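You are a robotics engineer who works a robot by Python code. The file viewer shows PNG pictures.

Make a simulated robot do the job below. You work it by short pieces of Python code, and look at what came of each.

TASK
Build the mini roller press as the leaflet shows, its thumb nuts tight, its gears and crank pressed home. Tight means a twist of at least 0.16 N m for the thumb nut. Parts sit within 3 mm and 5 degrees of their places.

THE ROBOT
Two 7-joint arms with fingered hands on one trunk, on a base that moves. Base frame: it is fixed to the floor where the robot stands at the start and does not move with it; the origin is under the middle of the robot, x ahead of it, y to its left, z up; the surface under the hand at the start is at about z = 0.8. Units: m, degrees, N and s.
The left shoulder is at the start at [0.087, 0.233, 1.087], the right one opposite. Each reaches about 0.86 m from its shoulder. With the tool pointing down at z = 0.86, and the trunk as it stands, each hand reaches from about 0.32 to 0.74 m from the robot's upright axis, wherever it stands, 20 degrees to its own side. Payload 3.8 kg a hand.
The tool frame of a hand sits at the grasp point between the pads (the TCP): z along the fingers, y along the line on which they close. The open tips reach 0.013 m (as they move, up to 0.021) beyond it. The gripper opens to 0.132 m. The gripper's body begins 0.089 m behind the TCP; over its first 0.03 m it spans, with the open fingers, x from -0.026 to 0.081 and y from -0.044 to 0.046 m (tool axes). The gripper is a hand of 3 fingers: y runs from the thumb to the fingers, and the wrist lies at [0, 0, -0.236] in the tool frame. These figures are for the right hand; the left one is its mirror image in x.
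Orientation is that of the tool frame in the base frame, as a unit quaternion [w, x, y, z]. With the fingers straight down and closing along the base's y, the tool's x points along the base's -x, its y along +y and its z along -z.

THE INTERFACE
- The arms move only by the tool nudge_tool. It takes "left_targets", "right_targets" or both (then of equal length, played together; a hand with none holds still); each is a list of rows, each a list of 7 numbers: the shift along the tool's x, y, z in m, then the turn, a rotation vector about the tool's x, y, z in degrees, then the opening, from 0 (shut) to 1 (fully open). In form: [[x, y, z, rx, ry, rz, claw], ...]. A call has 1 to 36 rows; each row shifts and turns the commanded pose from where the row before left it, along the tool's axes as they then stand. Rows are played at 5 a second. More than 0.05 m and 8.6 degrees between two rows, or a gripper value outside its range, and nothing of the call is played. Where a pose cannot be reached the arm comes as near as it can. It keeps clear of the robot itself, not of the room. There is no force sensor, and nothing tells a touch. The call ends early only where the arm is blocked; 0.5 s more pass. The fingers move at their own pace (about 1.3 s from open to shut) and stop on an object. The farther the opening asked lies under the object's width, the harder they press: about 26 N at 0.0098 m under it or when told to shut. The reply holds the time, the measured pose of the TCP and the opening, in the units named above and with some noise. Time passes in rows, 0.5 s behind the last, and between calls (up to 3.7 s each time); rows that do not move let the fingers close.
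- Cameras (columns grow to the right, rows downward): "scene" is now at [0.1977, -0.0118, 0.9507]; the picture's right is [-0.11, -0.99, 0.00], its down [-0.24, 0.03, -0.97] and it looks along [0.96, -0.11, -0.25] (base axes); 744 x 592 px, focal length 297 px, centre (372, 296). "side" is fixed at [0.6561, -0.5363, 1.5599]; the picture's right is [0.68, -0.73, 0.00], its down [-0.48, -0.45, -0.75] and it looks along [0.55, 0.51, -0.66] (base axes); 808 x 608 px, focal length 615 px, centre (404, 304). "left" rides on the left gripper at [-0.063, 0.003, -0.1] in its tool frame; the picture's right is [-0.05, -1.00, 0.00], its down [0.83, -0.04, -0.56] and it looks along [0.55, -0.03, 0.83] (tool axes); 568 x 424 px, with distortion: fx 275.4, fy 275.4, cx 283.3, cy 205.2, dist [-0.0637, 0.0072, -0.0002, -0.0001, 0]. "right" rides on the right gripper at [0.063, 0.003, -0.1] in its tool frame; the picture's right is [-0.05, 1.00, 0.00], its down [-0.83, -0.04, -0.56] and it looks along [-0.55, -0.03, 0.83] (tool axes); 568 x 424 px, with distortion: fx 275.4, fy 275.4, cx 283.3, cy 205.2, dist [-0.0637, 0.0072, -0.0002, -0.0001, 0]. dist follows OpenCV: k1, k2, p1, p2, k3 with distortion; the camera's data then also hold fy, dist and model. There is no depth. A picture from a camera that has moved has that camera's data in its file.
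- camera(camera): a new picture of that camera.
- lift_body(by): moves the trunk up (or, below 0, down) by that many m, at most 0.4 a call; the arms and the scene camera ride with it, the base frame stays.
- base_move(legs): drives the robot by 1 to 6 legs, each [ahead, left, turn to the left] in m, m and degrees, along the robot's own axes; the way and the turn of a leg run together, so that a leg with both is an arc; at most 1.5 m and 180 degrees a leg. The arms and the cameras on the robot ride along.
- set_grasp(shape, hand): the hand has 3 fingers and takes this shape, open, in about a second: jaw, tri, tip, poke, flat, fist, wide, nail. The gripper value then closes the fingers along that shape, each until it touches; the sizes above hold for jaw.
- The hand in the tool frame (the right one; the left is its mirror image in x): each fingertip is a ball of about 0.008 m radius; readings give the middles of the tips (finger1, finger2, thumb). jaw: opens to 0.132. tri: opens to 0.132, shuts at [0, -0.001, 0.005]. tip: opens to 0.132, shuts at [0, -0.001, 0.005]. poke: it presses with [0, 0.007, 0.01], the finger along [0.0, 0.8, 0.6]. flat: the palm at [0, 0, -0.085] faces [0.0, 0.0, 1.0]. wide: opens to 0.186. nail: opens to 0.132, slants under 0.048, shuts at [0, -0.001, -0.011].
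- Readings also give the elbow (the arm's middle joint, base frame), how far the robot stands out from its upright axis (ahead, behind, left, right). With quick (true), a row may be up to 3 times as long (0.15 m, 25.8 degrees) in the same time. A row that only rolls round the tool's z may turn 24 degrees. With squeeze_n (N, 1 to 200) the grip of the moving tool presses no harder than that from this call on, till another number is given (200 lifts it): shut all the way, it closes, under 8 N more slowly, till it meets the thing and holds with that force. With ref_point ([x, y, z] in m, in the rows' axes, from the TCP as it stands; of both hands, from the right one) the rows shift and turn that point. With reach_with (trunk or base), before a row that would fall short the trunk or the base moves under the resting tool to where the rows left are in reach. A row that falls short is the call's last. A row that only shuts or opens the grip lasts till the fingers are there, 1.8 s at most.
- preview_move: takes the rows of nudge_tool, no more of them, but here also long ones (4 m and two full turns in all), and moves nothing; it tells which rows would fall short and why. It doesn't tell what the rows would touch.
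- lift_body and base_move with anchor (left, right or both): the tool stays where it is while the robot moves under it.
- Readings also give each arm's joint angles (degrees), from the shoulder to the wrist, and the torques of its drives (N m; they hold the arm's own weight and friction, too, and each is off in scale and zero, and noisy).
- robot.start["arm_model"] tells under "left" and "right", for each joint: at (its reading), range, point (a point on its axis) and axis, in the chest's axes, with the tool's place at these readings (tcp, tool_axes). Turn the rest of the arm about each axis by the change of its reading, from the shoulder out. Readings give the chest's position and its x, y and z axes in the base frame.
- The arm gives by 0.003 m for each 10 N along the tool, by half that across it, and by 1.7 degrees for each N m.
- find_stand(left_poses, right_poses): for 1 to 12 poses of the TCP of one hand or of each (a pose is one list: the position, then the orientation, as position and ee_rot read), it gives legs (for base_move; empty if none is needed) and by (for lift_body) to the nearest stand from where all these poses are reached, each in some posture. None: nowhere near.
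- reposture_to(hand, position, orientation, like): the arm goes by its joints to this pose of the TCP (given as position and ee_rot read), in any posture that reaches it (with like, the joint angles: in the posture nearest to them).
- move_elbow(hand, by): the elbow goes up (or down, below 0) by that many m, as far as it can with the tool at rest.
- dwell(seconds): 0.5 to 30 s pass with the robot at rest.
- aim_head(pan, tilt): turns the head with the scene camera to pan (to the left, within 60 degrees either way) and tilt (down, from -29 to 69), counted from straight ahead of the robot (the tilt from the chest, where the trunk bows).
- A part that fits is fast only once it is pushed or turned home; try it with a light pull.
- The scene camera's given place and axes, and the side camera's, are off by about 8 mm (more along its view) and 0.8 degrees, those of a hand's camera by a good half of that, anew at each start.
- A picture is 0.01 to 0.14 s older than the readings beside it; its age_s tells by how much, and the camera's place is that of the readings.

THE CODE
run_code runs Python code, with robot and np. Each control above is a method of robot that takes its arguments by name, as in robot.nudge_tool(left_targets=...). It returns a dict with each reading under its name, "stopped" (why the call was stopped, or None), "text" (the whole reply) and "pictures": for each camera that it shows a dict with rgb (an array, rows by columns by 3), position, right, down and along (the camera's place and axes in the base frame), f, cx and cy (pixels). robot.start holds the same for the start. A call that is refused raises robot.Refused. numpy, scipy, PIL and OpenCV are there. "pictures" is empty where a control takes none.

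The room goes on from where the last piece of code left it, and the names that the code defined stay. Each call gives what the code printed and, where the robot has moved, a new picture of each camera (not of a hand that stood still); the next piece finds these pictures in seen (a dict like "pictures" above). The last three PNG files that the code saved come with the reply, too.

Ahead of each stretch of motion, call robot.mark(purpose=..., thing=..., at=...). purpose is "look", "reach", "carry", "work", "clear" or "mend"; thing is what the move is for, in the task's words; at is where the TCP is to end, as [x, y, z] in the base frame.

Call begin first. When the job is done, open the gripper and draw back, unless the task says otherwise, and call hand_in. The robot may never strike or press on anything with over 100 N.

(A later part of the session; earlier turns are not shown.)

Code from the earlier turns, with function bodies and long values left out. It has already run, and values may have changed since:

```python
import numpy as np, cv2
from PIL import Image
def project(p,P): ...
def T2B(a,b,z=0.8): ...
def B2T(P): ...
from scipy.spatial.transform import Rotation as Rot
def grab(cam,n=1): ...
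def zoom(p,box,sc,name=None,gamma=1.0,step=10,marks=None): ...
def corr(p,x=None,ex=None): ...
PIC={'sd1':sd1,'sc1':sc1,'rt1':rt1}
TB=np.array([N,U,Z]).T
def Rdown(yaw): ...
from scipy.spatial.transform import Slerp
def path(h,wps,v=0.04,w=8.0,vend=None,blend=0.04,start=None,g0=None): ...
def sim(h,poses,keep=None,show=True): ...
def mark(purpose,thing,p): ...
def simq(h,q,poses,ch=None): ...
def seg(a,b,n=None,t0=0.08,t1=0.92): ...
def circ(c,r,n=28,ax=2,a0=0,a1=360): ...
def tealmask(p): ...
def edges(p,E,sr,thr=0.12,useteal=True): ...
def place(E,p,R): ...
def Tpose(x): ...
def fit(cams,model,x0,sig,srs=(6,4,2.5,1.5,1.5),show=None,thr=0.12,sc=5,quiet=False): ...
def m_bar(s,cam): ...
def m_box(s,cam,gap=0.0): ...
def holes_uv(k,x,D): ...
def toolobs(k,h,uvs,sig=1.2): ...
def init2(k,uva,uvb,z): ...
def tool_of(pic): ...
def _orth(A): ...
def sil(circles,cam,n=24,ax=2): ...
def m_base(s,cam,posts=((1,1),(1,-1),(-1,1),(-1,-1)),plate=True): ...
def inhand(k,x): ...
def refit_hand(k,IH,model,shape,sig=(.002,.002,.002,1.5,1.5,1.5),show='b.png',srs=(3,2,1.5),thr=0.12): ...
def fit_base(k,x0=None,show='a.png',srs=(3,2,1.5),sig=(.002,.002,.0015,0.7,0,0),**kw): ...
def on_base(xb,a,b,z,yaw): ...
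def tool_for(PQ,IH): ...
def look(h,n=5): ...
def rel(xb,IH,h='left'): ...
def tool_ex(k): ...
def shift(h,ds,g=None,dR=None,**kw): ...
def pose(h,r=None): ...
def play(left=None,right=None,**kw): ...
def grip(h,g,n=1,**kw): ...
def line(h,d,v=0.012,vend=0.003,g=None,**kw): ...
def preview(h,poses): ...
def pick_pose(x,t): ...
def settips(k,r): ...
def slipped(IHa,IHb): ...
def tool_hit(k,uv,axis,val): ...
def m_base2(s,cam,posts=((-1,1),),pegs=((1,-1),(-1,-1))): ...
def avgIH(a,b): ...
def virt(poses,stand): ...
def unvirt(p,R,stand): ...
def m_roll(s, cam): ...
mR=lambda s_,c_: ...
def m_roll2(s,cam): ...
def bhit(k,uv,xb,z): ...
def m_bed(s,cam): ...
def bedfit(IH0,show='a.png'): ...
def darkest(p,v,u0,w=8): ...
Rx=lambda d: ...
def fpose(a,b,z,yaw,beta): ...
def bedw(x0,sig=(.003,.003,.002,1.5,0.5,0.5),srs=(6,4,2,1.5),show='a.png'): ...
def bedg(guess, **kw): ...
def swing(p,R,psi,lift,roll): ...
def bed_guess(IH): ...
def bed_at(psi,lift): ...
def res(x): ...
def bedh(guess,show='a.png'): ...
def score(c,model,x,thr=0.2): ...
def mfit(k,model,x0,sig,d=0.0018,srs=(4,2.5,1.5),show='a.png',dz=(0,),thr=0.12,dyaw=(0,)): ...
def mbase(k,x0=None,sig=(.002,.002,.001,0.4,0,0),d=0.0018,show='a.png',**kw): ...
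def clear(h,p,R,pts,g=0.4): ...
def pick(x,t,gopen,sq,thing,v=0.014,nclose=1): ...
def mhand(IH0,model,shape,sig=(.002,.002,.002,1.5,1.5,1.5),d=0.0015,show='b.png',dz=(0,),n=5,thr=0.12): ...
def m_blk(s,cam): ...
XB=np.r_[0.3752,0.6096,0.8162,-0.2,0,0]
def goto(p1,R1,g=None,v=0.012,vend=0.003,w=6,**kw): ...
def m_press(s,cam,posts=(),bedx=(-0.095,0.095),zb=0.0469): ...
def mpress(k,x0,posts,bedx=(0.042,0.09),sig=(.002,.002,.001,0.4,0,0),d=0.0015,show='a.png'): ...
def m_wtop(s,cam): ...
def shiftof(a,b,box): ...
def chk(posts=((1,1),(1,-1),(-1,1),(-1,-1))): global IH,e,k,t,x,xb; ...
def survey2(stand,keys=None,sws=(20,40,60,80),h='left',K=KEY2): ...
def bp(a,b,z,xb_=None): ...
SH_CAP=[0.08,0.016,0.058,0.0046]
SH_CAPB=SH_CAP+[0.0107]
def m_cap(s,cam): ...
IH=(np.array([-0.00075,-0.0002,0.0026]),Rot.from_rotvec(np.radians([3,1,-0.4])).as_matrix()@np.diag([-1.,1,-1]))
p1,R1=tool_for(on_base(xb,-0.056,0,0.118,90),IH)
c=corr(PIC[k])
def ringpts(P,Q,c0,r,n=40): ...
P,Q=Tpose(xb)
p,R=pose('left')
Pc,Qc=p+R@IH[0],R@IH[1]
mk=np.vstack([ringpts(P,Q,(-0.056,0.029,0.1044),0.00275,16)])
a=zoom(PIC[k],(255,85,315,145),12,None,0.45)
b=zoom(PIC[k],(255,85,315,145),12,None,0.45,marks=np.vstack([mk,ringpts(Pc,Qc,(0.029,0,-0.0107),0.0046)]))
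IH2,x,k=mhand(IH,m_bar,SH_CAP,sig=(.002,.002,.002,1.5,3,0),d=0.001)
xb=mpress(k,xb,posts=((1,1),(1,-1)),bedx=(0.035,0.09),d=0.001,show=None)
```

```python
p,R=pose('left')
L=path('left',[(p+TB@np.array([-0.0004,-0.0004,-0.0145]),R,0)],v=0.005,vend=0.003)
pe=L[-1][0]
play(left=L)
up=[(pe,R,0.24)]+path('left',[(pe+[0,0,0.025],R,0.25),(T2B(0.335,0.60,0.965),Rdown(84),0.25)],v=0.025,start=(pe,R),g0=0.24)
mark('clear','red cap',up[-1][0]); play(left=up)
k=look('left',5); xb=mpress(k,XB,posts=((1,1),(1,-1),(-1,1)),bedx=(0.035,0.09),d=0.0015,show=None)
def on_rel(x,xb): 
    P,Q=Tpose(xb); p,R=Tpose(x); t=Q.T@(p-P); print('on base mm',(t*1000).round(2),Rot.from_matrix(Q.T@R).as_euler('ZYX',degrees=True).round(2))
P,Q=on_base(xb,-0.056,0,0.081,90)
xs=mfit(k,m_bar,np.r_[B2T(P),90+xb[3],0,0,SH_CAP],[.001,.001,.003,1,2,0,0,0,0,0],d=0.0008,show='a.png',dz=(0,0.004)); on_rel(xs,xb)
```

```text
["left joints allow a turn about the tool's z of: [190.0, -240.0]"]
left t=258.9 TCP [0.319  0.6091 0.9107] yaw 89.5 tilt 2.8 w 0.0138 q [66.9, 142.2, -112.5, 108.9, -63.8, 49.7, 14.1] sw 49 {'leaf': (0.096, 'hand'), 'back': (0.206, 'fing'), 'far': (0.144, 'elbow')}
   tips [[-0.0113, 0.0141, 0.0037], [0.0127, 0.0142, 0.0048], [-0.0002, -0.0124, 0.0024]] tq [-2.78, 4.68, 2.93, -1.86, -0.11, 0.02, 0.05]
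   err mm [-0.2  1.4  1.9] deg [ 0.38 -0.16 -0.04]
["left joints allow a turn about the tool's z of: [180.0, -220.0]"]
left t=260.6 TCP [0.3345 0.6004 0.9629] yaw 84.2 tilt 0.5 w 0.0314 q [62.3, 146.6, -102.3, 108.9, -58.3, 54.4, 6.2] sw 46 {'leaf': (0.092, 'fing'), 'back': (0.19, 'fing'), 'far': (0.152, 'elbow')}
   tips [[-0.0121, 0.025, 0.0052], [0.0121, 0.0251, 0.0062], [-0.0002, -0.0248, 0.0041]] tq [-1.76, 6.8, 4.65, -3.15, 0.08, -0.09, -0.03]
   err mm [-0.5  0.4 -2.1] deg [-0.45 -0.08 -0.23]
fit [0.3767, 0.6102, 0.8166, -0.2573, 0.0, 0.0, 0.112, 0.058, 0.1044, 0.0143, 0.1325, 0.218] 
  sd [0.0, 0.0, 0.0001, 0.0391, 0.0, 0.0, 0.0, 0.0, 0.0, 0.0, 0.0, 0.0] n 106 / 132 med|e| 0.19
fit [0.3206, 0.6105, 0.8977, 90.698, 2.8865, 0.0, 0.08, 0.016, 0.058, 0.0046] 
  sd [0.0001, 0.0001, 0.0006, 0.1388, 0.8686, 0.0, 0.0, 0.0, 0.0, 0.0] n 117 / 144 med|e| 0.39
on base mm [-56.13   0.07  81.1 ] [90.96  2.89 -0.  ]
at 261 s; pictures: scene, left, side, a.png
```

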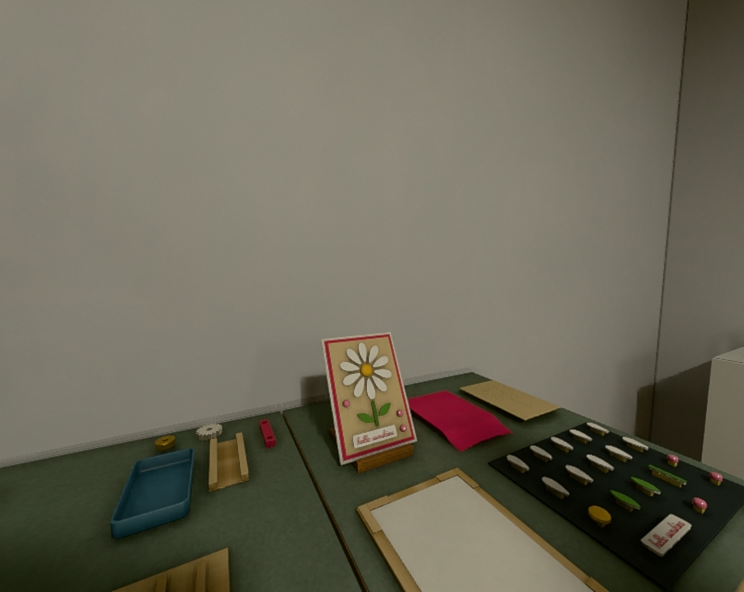

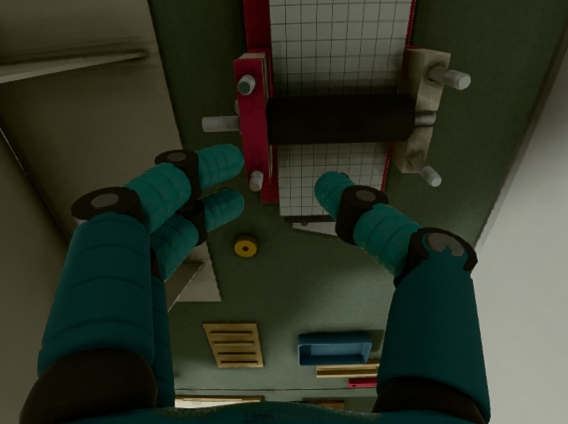

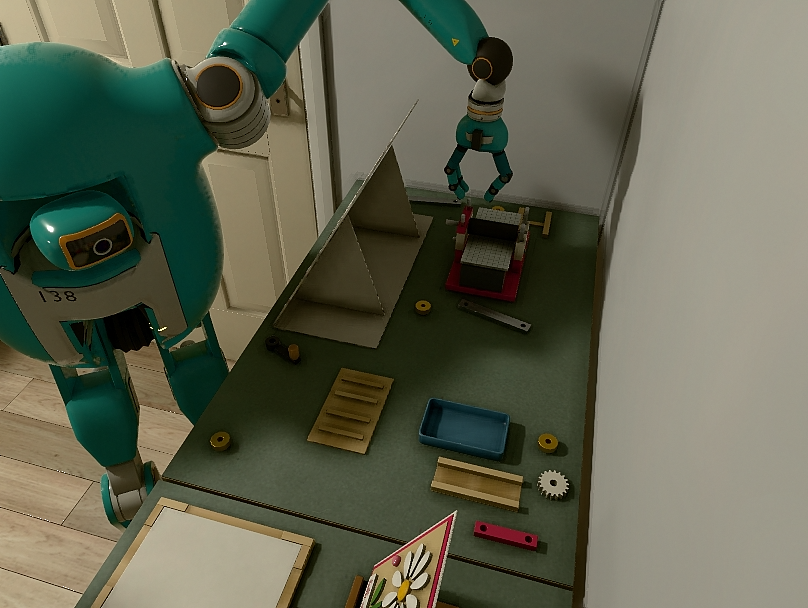

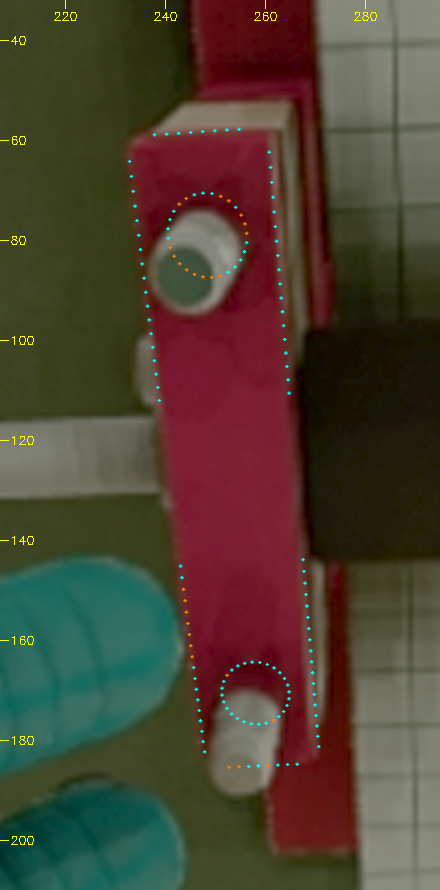

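```python
ps5=grab('side',8); cs=corr(ps5)
mk=[project(cs,bp(-0.056+sa*0.008,sb*0.04,z)[None])[0] for sa in(1,-1) for sb,z in((1,0.081),(-1,0.081),(-1,0.0702))]
zoom(ps5,(435,190,505,265),12,'a.png',0.55,marks=mk)
L=path('left',[(T2B(0.36,0.50,0.968),Rdown(70),0.25),(T2B(0.475,0.09,0.91),Rdown(3),0.25),(T2B(0.488,0.0355,0.850),Rdown(1),0.25)],v=0.045,vend=0.006,blend=0.06); sim('left',L); preview('left',L); print(len(L))
```

```text
sim left 16 rows; q [ 78.  50. -72.  40. -89.  79. -34.] sw 5 maxdq 11 {'leaf': (0.036, 'upper', 15), 'back': (0.012, 'cam', 15), 'far': (0.155, 'elbow', 0)}
preview: every row is in reach
16
at 261 s; pictures: scene, side, a.png
```

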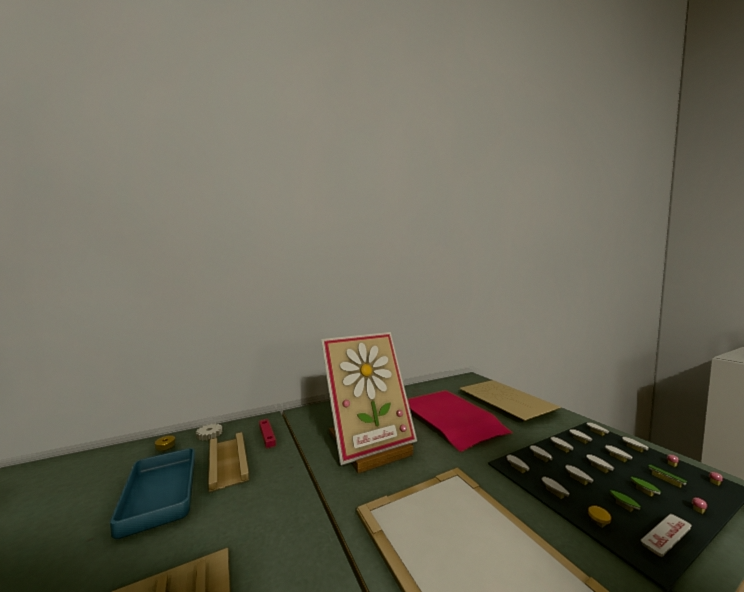

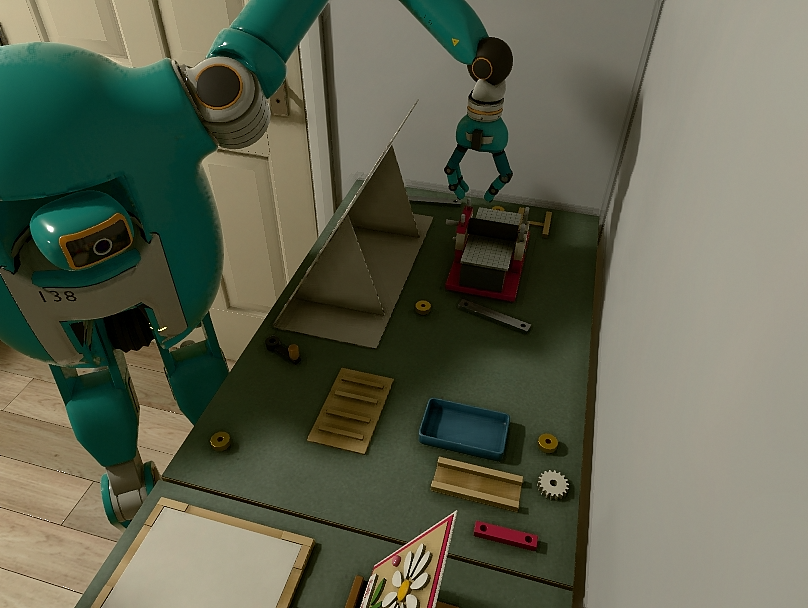

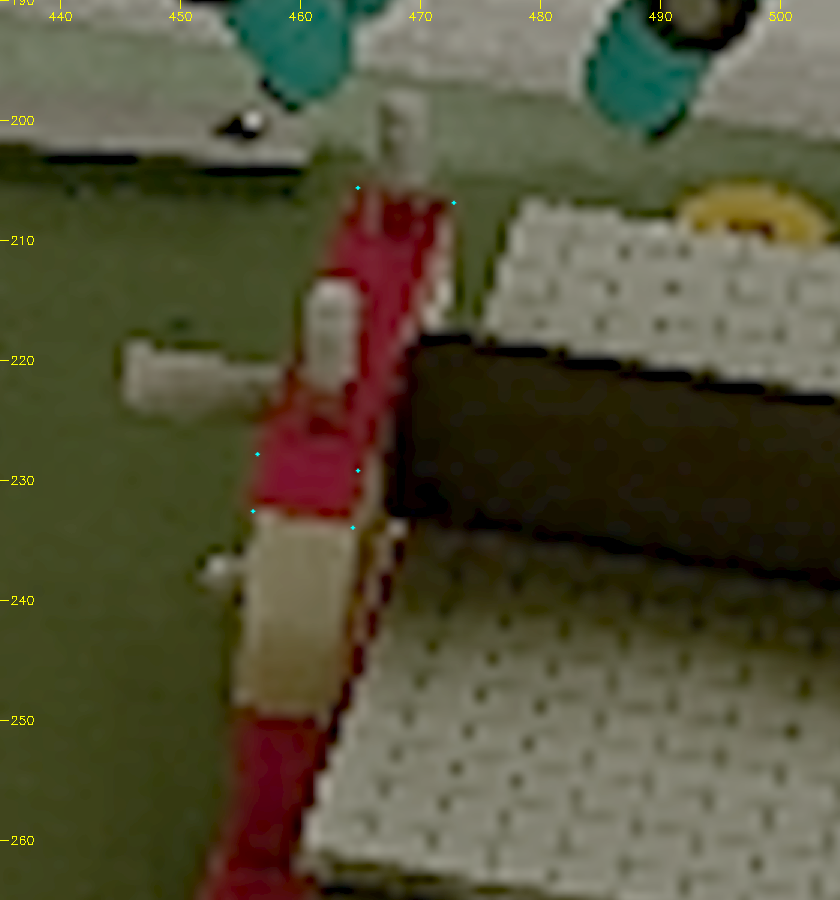

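```python
L=path('left',[(T2B(0.36,0.50,0.968),Rdown(100),0.25),(T2B(0.478,0.09,0.91),Rdown(177),0.25),(T2B(0.491,0.0355,0.850),Rdown(181),0.25)],v=0.045,vend=0.006,blend=0.06); q,w_=sim('left',L)
sim('left',L+path('left',[(T2B(0.491,0.0355,0.8138),None,None)],start=L[-1][:2]))
if preview('left',L):
    mark('reach','red cap',T2B(0.491,0.0355,0.8142)); play(left=L)
    k=look('left',5)
    xc=mfit(k,m_bar,[0.491,0.0355,0.8111,181,0,0]+SH_CAP,[.004,.004,0.001,3,0,0,0,0,0,0],d=0.003,show='a.png')
```

```text
sim left 16 rows; q [ 75.  49. -62.  38. -97.  82. 145.] sw -4 maxdq 16 {'leaf': (0.028, 'upper', 15), 'back': (0.051, 'hand', 15), 'far': (0.157, 'elbow', 0)}
sim left 19 rows; q [ 74.  45. -62.  32. -98.  79. 142.] sw -4 maxdq 16 {'leaf': (0.019, 'upper', 18), 'back': (0.051, 'hand', 15), 'far': (0.157, 'elbow', 0)}
preview: every row is in reach
["left joints allow a turn about the tool's z of: [310.0, -20.0]"]
left t=264.8 TCP [0.4869 0.035  0.8498] yaw -179.3 tilt 0.1 w 0.0314 q [75.5, 49.6, -63.5, 40.6, -95.7, 82.0, 146.4] sw -2 {'leaf': (0.028, 'upper'), 'back': (0.055, 'hand'), 'far': (0.423, 'upper')}
   tips [[-0.0121, 0.025, 0.0052], [0.0121, 0.0251, 0.0062], [-0.0002, -0.0248, 0.0041]] tq [15.38, 7.27, 4.6, 0.21, 0.07, -0.1, -0.04]
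   err mm [-4.1 -0.5 -0.2] deg [-0.1   0.06  0.3 ]
fit [0.4923, 0.0362, 0.8125, 180.4047, 0.0, 0.0, 0.08, 0.016, 0.058, 0.0046] 
  sd [0.0001, 0.0, 0.0002, 0.0529, 0.0, 0.0, 0.0, 0.0, 0.0, 0.0] n 144 / 144 med|e| 0.09
at 265 s; pictures: scene, left, side, a.png
```

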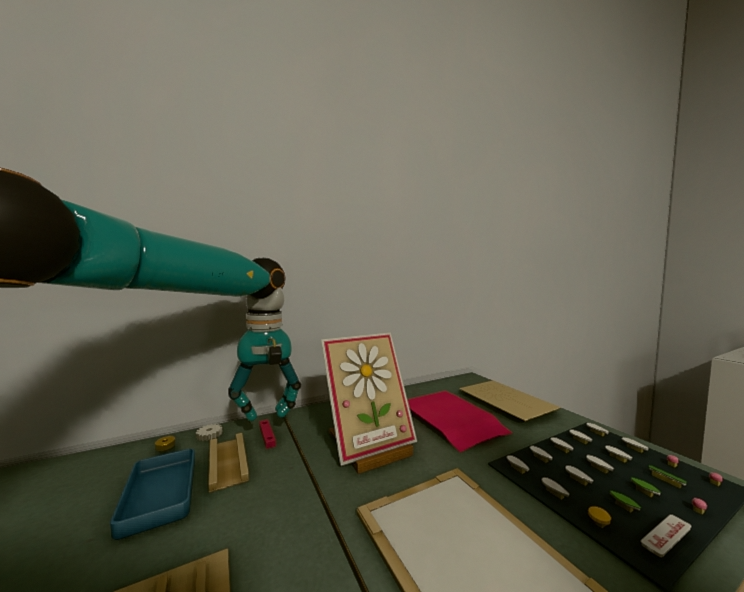

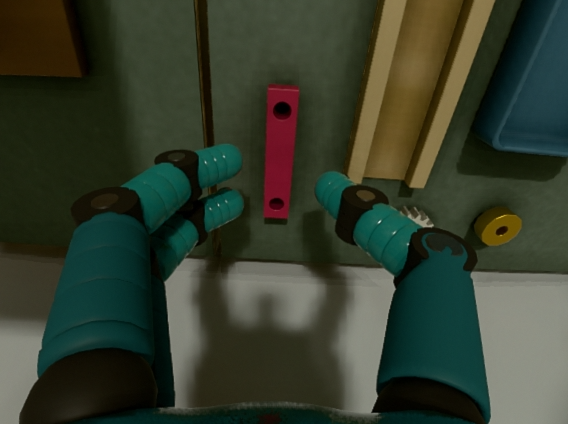

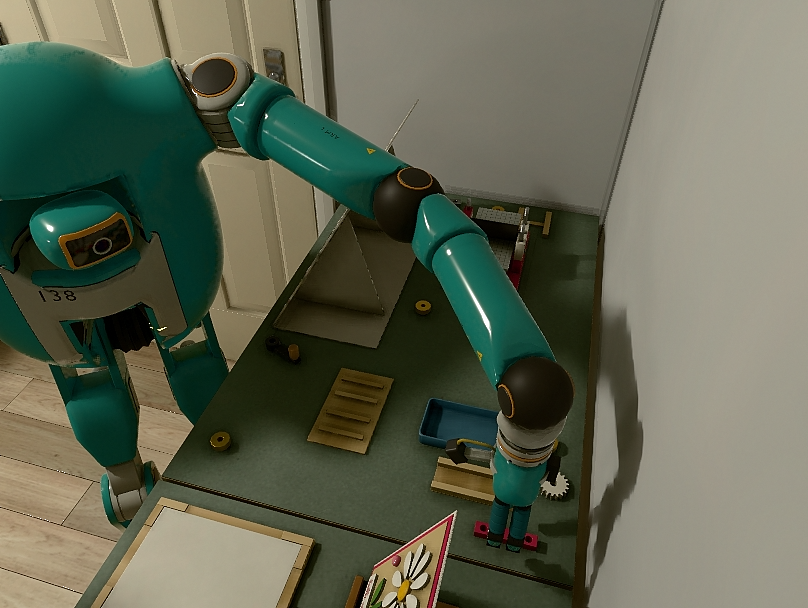

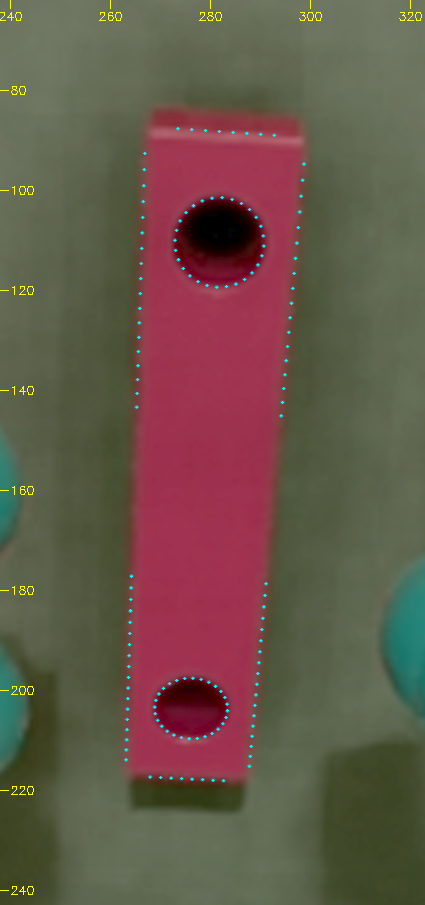

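```python
IH=pick(xc,(0,0,0.0025),0.24,14,'red cap',nclose=1)
p,R=pose('left')
mark('carry','red cap',T2B(0.431,0.61,0.905))
play(left=[(p+[0,0,0.001],R,0)]+path('left',[(p+TB@[-0.003,0,0.035],R,0)],v=0.014,vend=0.008,start=(p+[0,0,0.001],R)))
IH,x,k=mhand(IH,m_cap,SH_CAPB,sig=(.002,.002,.002,1.5,2,3))
```

```text
["left joints allow a turn about the tool's z of: [310.0, -30.0]"]
left t=268.1 TCP [0.4896 0.0354 0.8156] yaw -179.3 tilt 0.3 w 0.0112 q [74.4, 44.6, -64.0, 31.6, -95.9, 78.4, 141.8] sw -2 {'leaf': (0.02, 'upper'), 'back': (0.052, 'fore'), 'far': (0.423, 'upper')}
   tips [[-0.0115, 0.014, 0.0054], [0.0118, 0.0133, 0.0046], [-0.0003, -0.0137, 0.0043]] tq [15.53, 5.67, 3.19, 0.0, 0.23, -0.09, -0.06]
   err mm [-2.6 -0.8  0.6] deg [-0.26  0.02 -0.29]
["left joints allow a turn about the tool's z of: [310.0, -20.0]"]
left t=269.5 TCP [0.4864 0.0357 0.8486] yaw -179.3 tilt 0.1 w 0.0112 q [75.5, 49.5, -63.7, 40.4, -95.6, 81.8, 146.3] sw -2 {'leaf': (0.028, 'upper'), 'back': (0.056, 'hand'), 'far': (0.423, 'upper')}
   tips [[-0.0115, 0.014, 0.0054], [0.0116, 0.0142, 0.0058], [-0.0003, -0.0137, 0.0043]] tq [15.75, 7.27, 4.68, 0.17, 0.12, 0.04, -0.03]
   err mm [-2.2 -0.3 -1.6] deg [-0.03  0.05 -0.22]
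fit [0.4868, 0.0353, 0.8473, -178.273, -0.3289, -1.0391, 0.08, 0.016, 0.058, 0.0046, 0.0107] 
  sd [0.0001, 0.0, 0.0002, 0.0544, 0.2343, 0.3553, 0.0, 0.0, 0.0, 0.0, 0.0] n 152 / 168 med|e| 0.19
in hand t [-0.6 -0.3  3.8] rot [ 1.09 -0.36 -1.12]
at 269 s; pictures: scene, left, side, b.png
```

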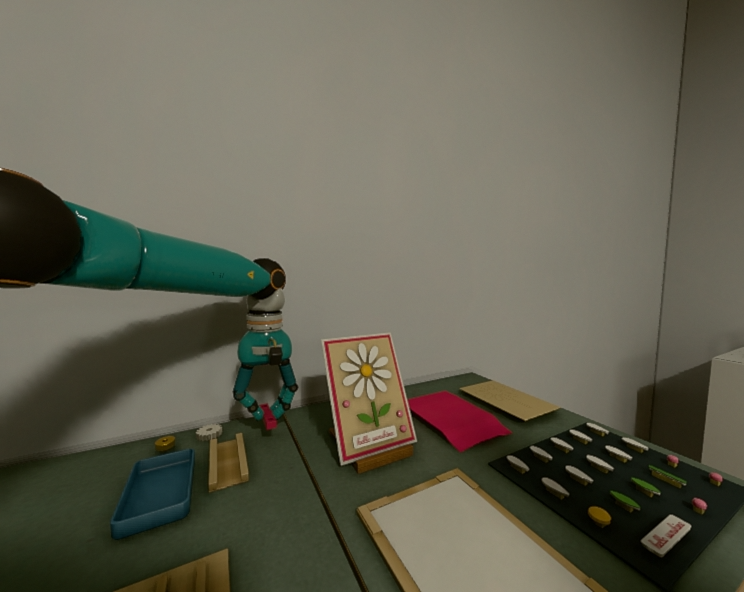

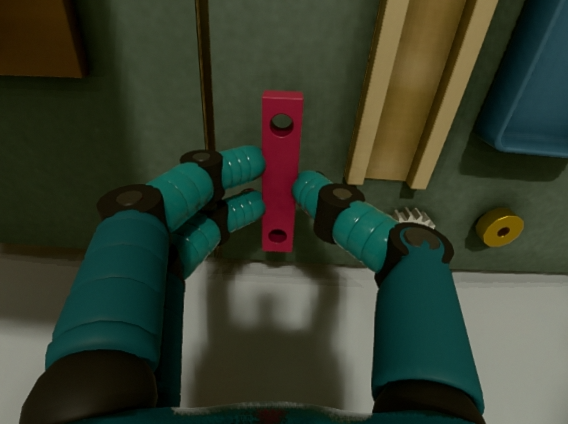

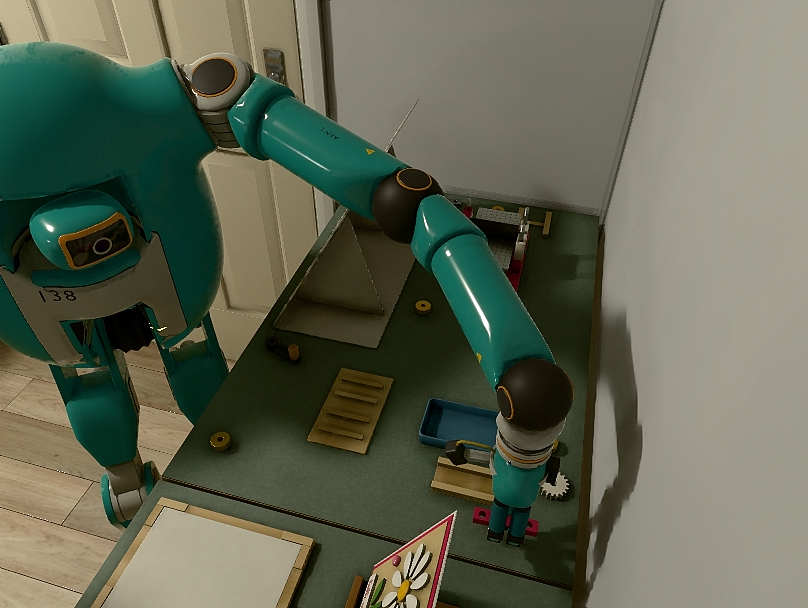

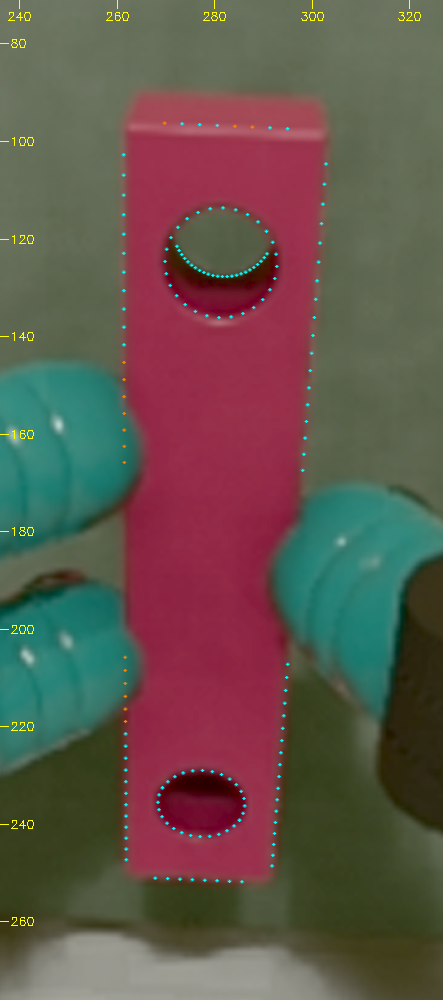

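```python
ph,Rh=tool_for(on_base(XB,0.056-0.026,0,0.124,90),IH)
L=path('left',[(T2B(0.475,0.09,0.91),Rdown(175),0),(T2B(0.415,0.47,0.955),Rh,0),(ph,Rh,0)],v=0.045,vend=0.006,blend=0.06); q,w_=sim('left',L)
if min(w_[k_][0] for k_ in('leaf','back','far'))>0.02 and preview('left',L):
    mark('carry','red cap',ph); play(left=L)
    IH2,x,k=mhand(IH,m_cap,SH_CAPB,sig=(.002,.002,.002,1.5,2,3),d=0.001); slipped(IH,IH2)
    xb=mpress(k,XB,posts=((1,1),(-1,1),(-1,-1)),bedx=(0.035,0.09),d=0.002); t,e=rel(xb,IH)
```

```text
sim left 18 rows; q [ 48. 132. -96.  91. -42.  52.  -1.] sw 58 maxdq 15 {'leaf': (0.034, 'upper', 0), 'back': (0.058, 'hand', 0), 'far': (0.155, 'cam', 17)}
preview: every row is in reach
["left joints allow a turn about the tool's z of: [180.0, -230.0]"]
left t=273.4 TCP [0.4057 0.608  0.9428] yaw 88.6 tilt 1.1 w 0.0112 q [48.8, 132.5, -96.8, 91.2, -43.0, 52.6, -0.6] sw 57 {'leaf': (0.157, 'upper'), 'back': (0.121, 'fing'), 'far': (0.156, 'cam')}
   tips [[-0.0115, 0.014, 0.0054], [0.0116, 0.0142, 0.0058], [-0.0003, -0.0137, 0.0043]] tq [-0.14, 10.32, 3.96, -4.39, -0.1, -0.05, 0.05]
   err mm [ 0.8 -0.9 -1.2] deg [ 0.07 -0.02  0.11]
fit [0.4065, 0.6101, 0.9398, 89.7407, -1.4664, -0.3245, 0.08, 0.016, 0.058, 0.0046, 0.0107] 
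  sd [0.0, 0.0001, 0.0003, 0.0695, 0.2341, 0.4142, 0.0, 0.0, 0.0, 0.0, 0.0] n 155 / 168 med|e| 0.27
in hand t [-1.  -0.4  2.4] rot [ 1.36 -2.   -1.16]
slip mm 1.4 deg 1.7
fit [0.3754, 0.6098, 0.8152, -0.1337, 0.0, 0.0, 0.112, 0.058, 0.1044, 0.0143, 0.1325, 0.218] 
  sd [0.0001, 0.0001, 0.0001, 0.0477, 0.0, 0.0, 0.0, 0.0, 0.0, 0.0, 0.0, 0.0] n 96 / 132 med|e| 0.21
part on base mm [ 31.    -0.05 123.27] yaw,pitch,roll [89.85  0.16 -0.04]
at 273 s; pictures: scene, left, side, b.png, a.png
```

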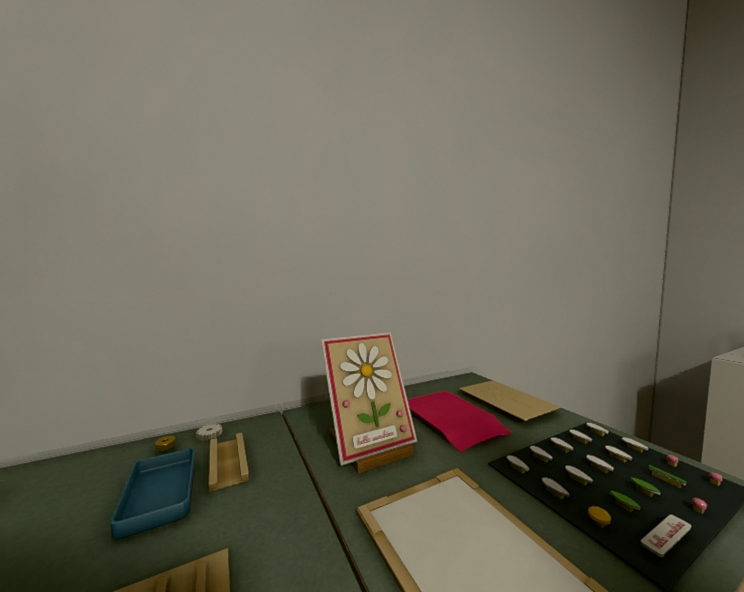

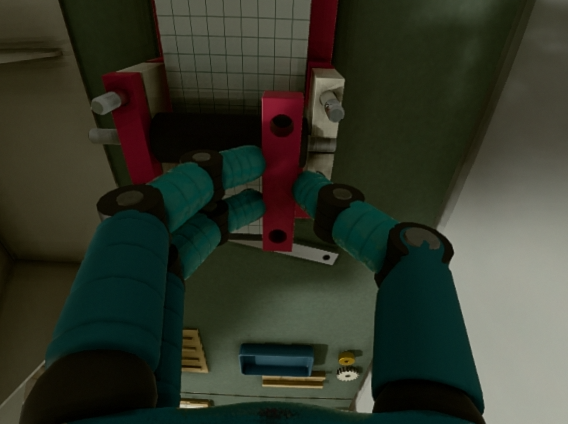

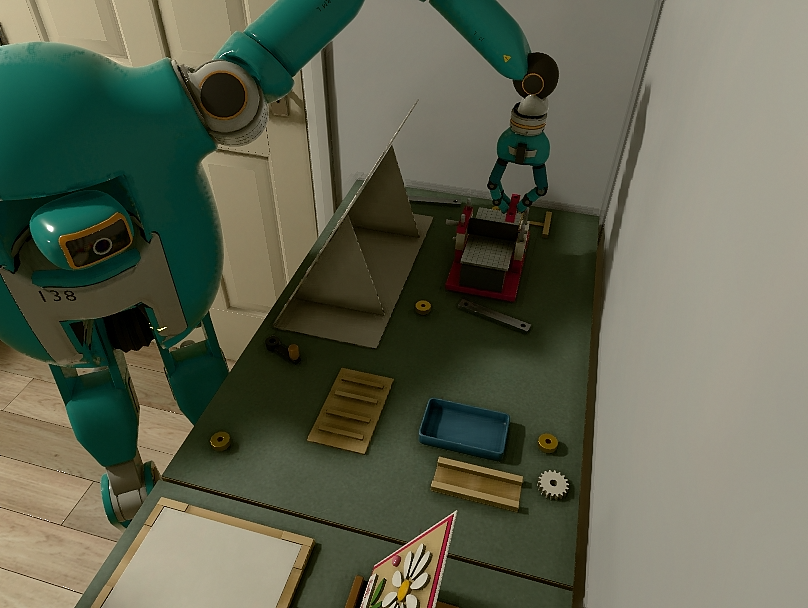

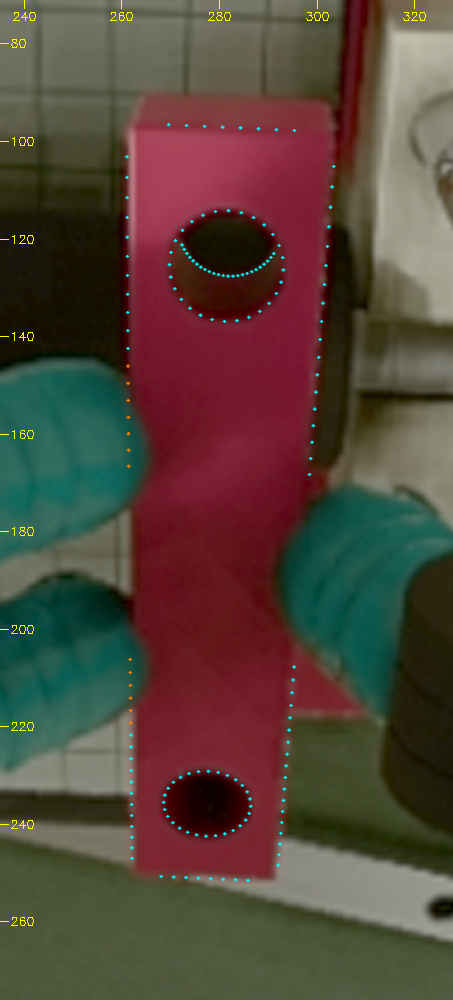

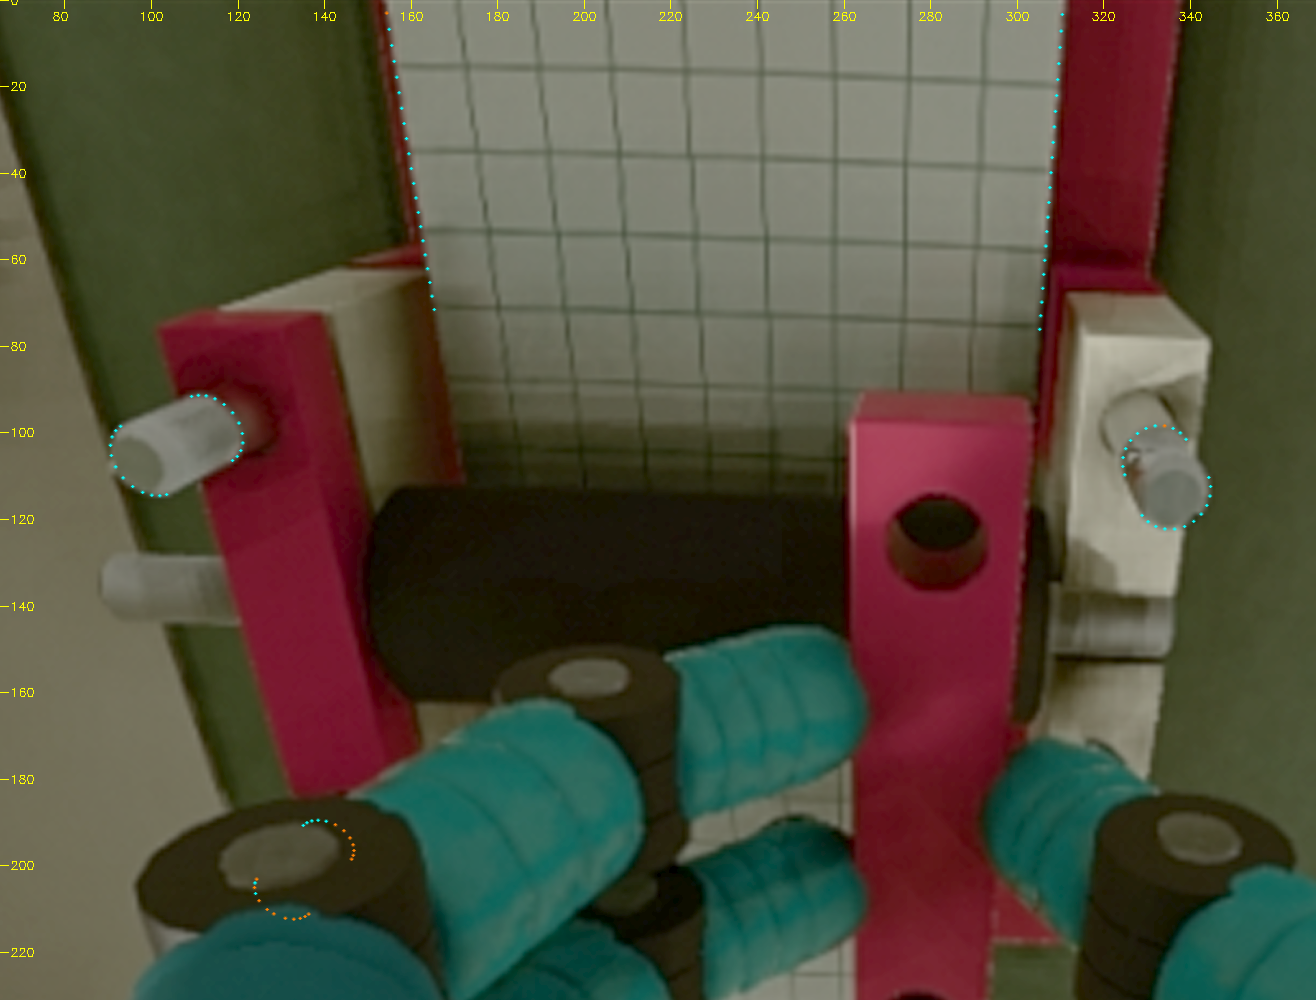

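```python
def avgIH(A,B,w=0.5): return (A[0]*(1-w)+B[0]*w, Slerp([0,1],Rot.from_matrix([A[1],B[1]]))(w).as_matrix())
IH=avgIH(IH,IH2,0.4)
p1,R1=tool_for(on_base(xb,0.056,0,0.118,90),IH)
mark('carry','red cap',tool_for(on_base(xb,0.056,0,0.087,90),IH)[0])
goto(p1,R1,v=0.012,vend=0.003)
k=look('left',5); xb=mpress(k,xb,posts=((-1,1),),bedx=(0.035,0.09),d=0.001,sig=(.002,.002,.001,0.2,0,0),show='b.png'); t,e=rel(xb,IH)
def holecheck(post,hx,H,box=(255,85,315,145),hr=0.0046):
    global c
    c=corr(PIC[k]); P,Q=Tpose(xb); p,R=pose('left'); Pc,Qc=p+R@IH[0],R@IH[1]
    mk=ringpts(P,Q,(post[0]*0.056,post[1]*0.029,0.1044),0.00275,16)
    a=zoom(PIC[k],box,12,None,0.45); b=zoom(PIC[k],box,12,None,0.45,marks=np.vstack([mk,ringpts(Pc,Qc,(hx,0,-H),hr)]))
    Image.fromarray(np.hstack([a,b])).save('a.png')
holecheck((1,1),0.029,0.0107)
```

```text
["left joints allow a turn about the tool's z of: [180.0, -230.0]"]
left t=274.5 TCP [0.4297 0.6087 0.9364] yaw 88.6 tilt 1.5 w 0.0112 q [49.3, 127.9, -96.6, 84.2, -41.4, 55.1, -2.1] sw 57 {'leaf': (0.15, 'upper'), 'back': (0.097, 'fing'), 'far': (0.155, 'cam')}
   tips [[-0.0115, 0.014, 0.0054], [0.0116, 0.0142, 0.0058], [-0.0003, -0.0137, 0.0043]] tq [0.41, 11.01, 4.16, -4.57, -0.05, -0.07, 0.05]
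   err mm [-1.4 -0.3 -0. ] deg [-0.16 -0.28  0.16]
fit [0.3752, 0.6091, 0.8178, -0.2009, 0.0, 0.0, 0.112, 0.058, 0.1044, 0.0143, 0.1325, 0.218] 
  sd [0.0001, 0.0002, 0.0001, 0.1315, 0.0, 0.0, 0.0, 0.0, 0.0, 0.0, 0.0, 0.0] n 62 / 84 med|e| 0.10
part on base mm [ 54.91  -0.58 116.53] yaw,pitch,roll [89.88 -0.11  0.23]
at 274 s; pictures: scene, left, side, b.png, a.png
```

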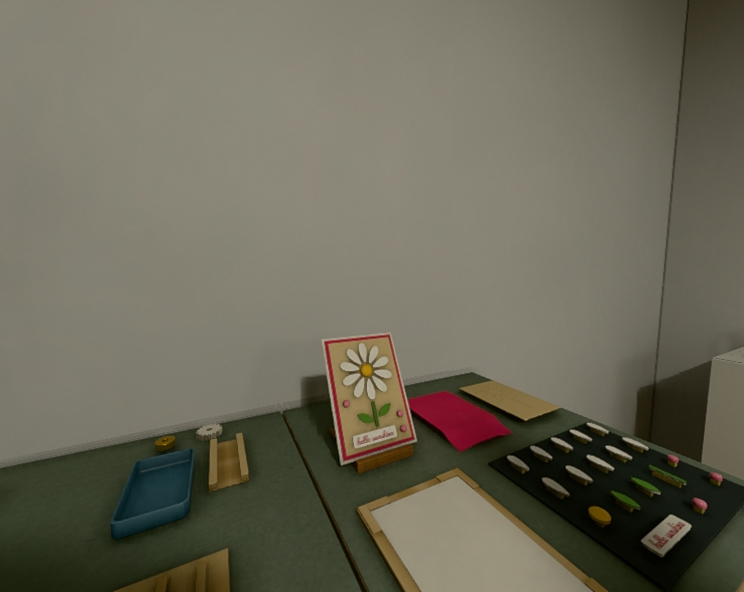

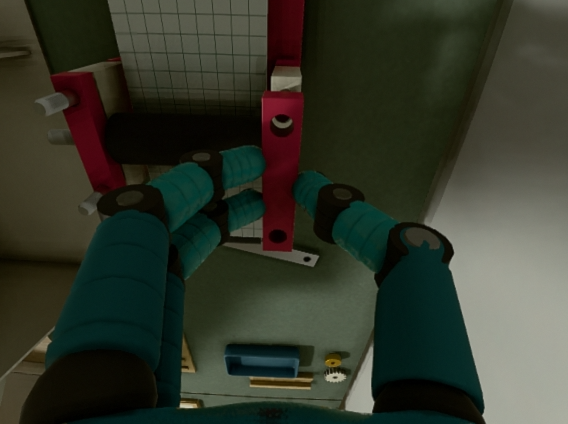

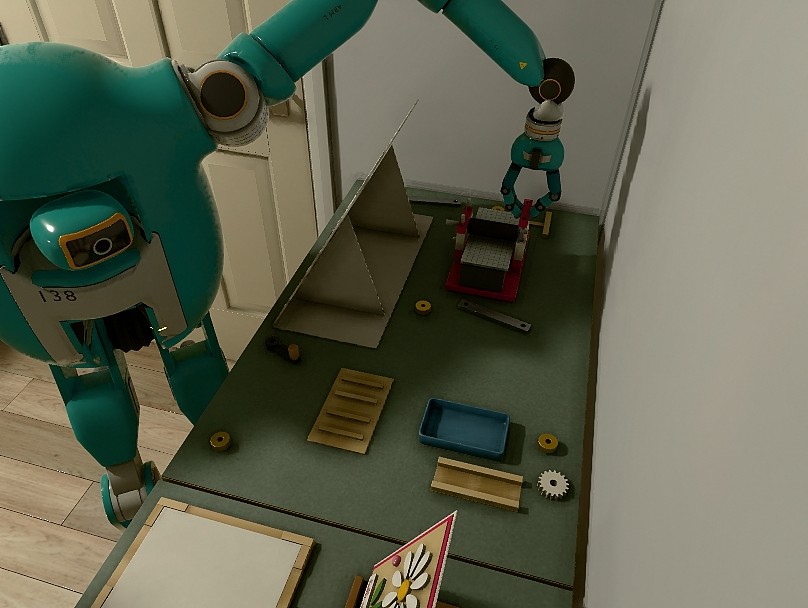

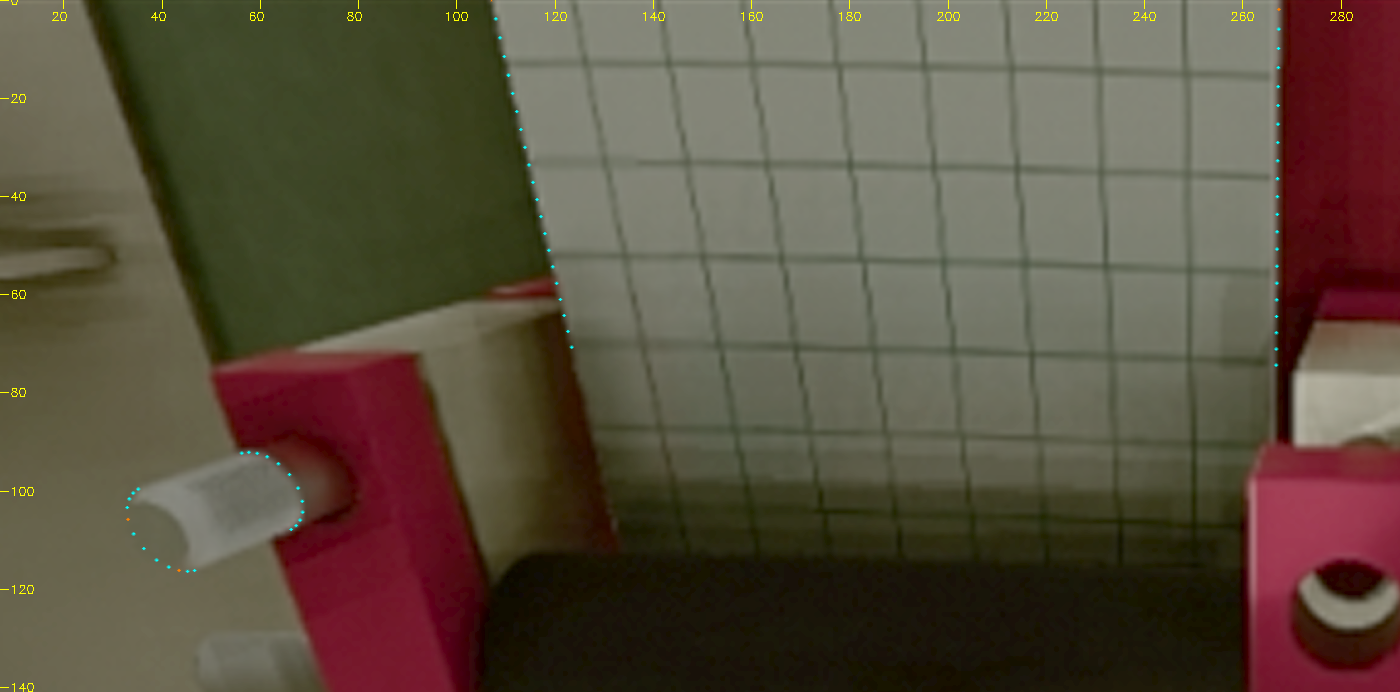

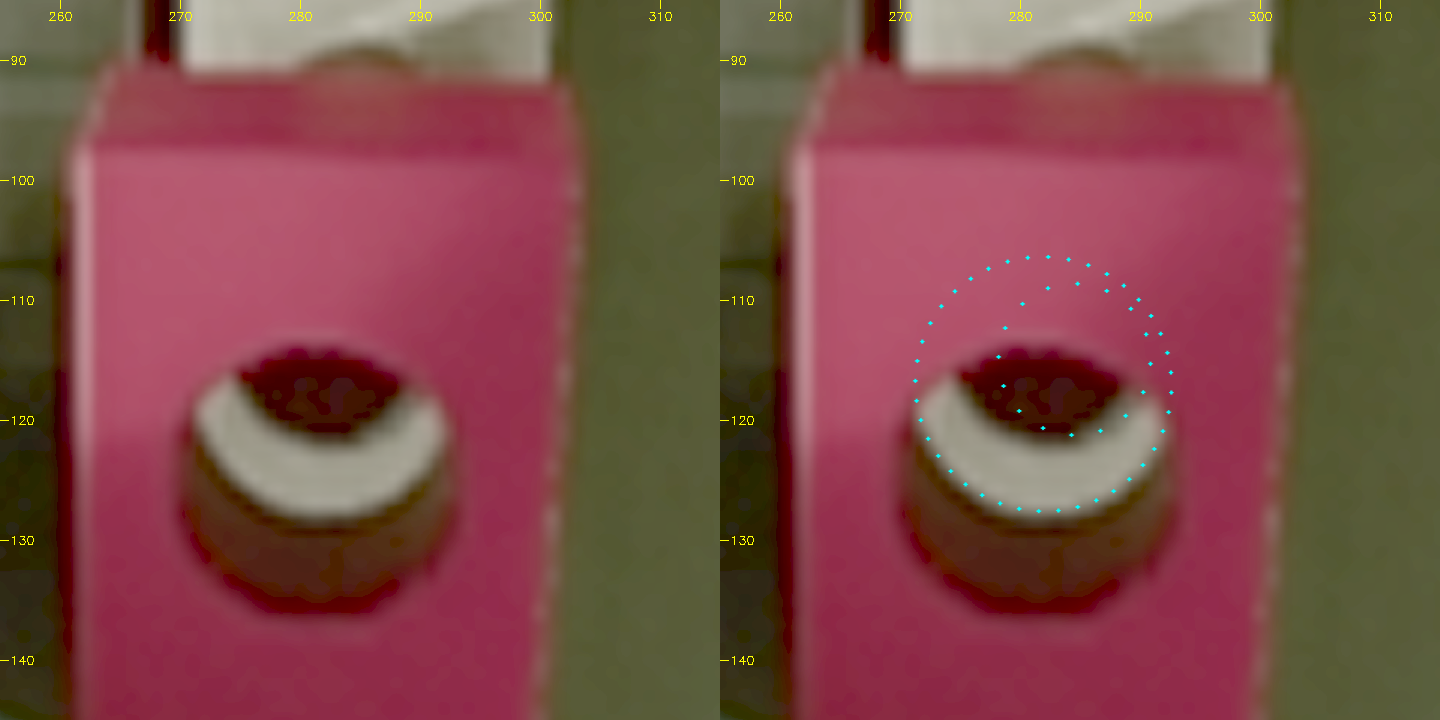

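```python
shift('left',[(0.0002,0.0003,-0.002),(0,0,-0.003),(0,0,-0.003),(0,0,-0.003),(0,0,-0.002)])
IH2,x,k=mhand(IH,m_bar,SH_CAP,sig=(.002,.002,.002,1.5,3,0),d=0.001); slipped(IH,IH2)
xb=mpress(k,xb,posts=((-1,1),),bedx=(0.035,0.09),d=0.001,sig=(.002,.002,.001,0.2,0,0),show=None); t,e=rel(xb,IH)
```

```text
["left joints allow a turn about the tool's z of: [180.0, -230.0]"]
left t=275.7 TCP [0.4322 0.6083 0.9252] yaw 88.7 tilt 1.5 w 0.0112 q [49.1, 126.6, -97.8, 83.9, -40.8, 53.4, -2.5] sw 58 {'leaf': (0.147, 'upper'), 'back': (0.095, 'fing'), 'far': (0.155, 'cam')}
   tips [[-0.0115, 0.014, 0.0054], [0.0116, 0.0142, 0.0058], [-0.0003, -0.0137, 0.0043]] tq [0.24, 10.9, 3.38, -4.14, 0.01, -0.15, 0.02]
   err mm [2.1 0.4 0.6] deg [ 0.08 -0.17 -0.13]
fit [0.4324, 0.608, 0.9215, 90.0057, -0.289, 0.1612, 0.08, 0.016, 0.058, 0.0046] 
  sd [0.0, 0.0001, 0.0003, 0.0633, 0.2789, 0.0, 0.0, 0.0, 0.0, 0.0] n 130 / 144 med|e| 0.33
in hand t [-0.5 -0.5  3.2] rot [ 1.2  -1.08 -1.31]
slip mm 0.3 deg 0.2
fit [0.3766, 0.6089, 0.8175, -0.0543, 0.0, 0.0, 0.112, 0.058, 0.1044, 0.0143, 0.1325, 0.218] 
  sd [0.0001, 0.0002, 0.0001, 0.1318, 0.0, 0.0, 0.0, 0.0, 0.0, 0.0, 0.0, 0.0] n 63 / 84 med|e| 0.12
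part on base mm [ 55.64  -0.5  103.95] yaw,pitch,roll [89.88 -0.22  0.16]
at 276 s; pictures: scene, left, side, b.png
```

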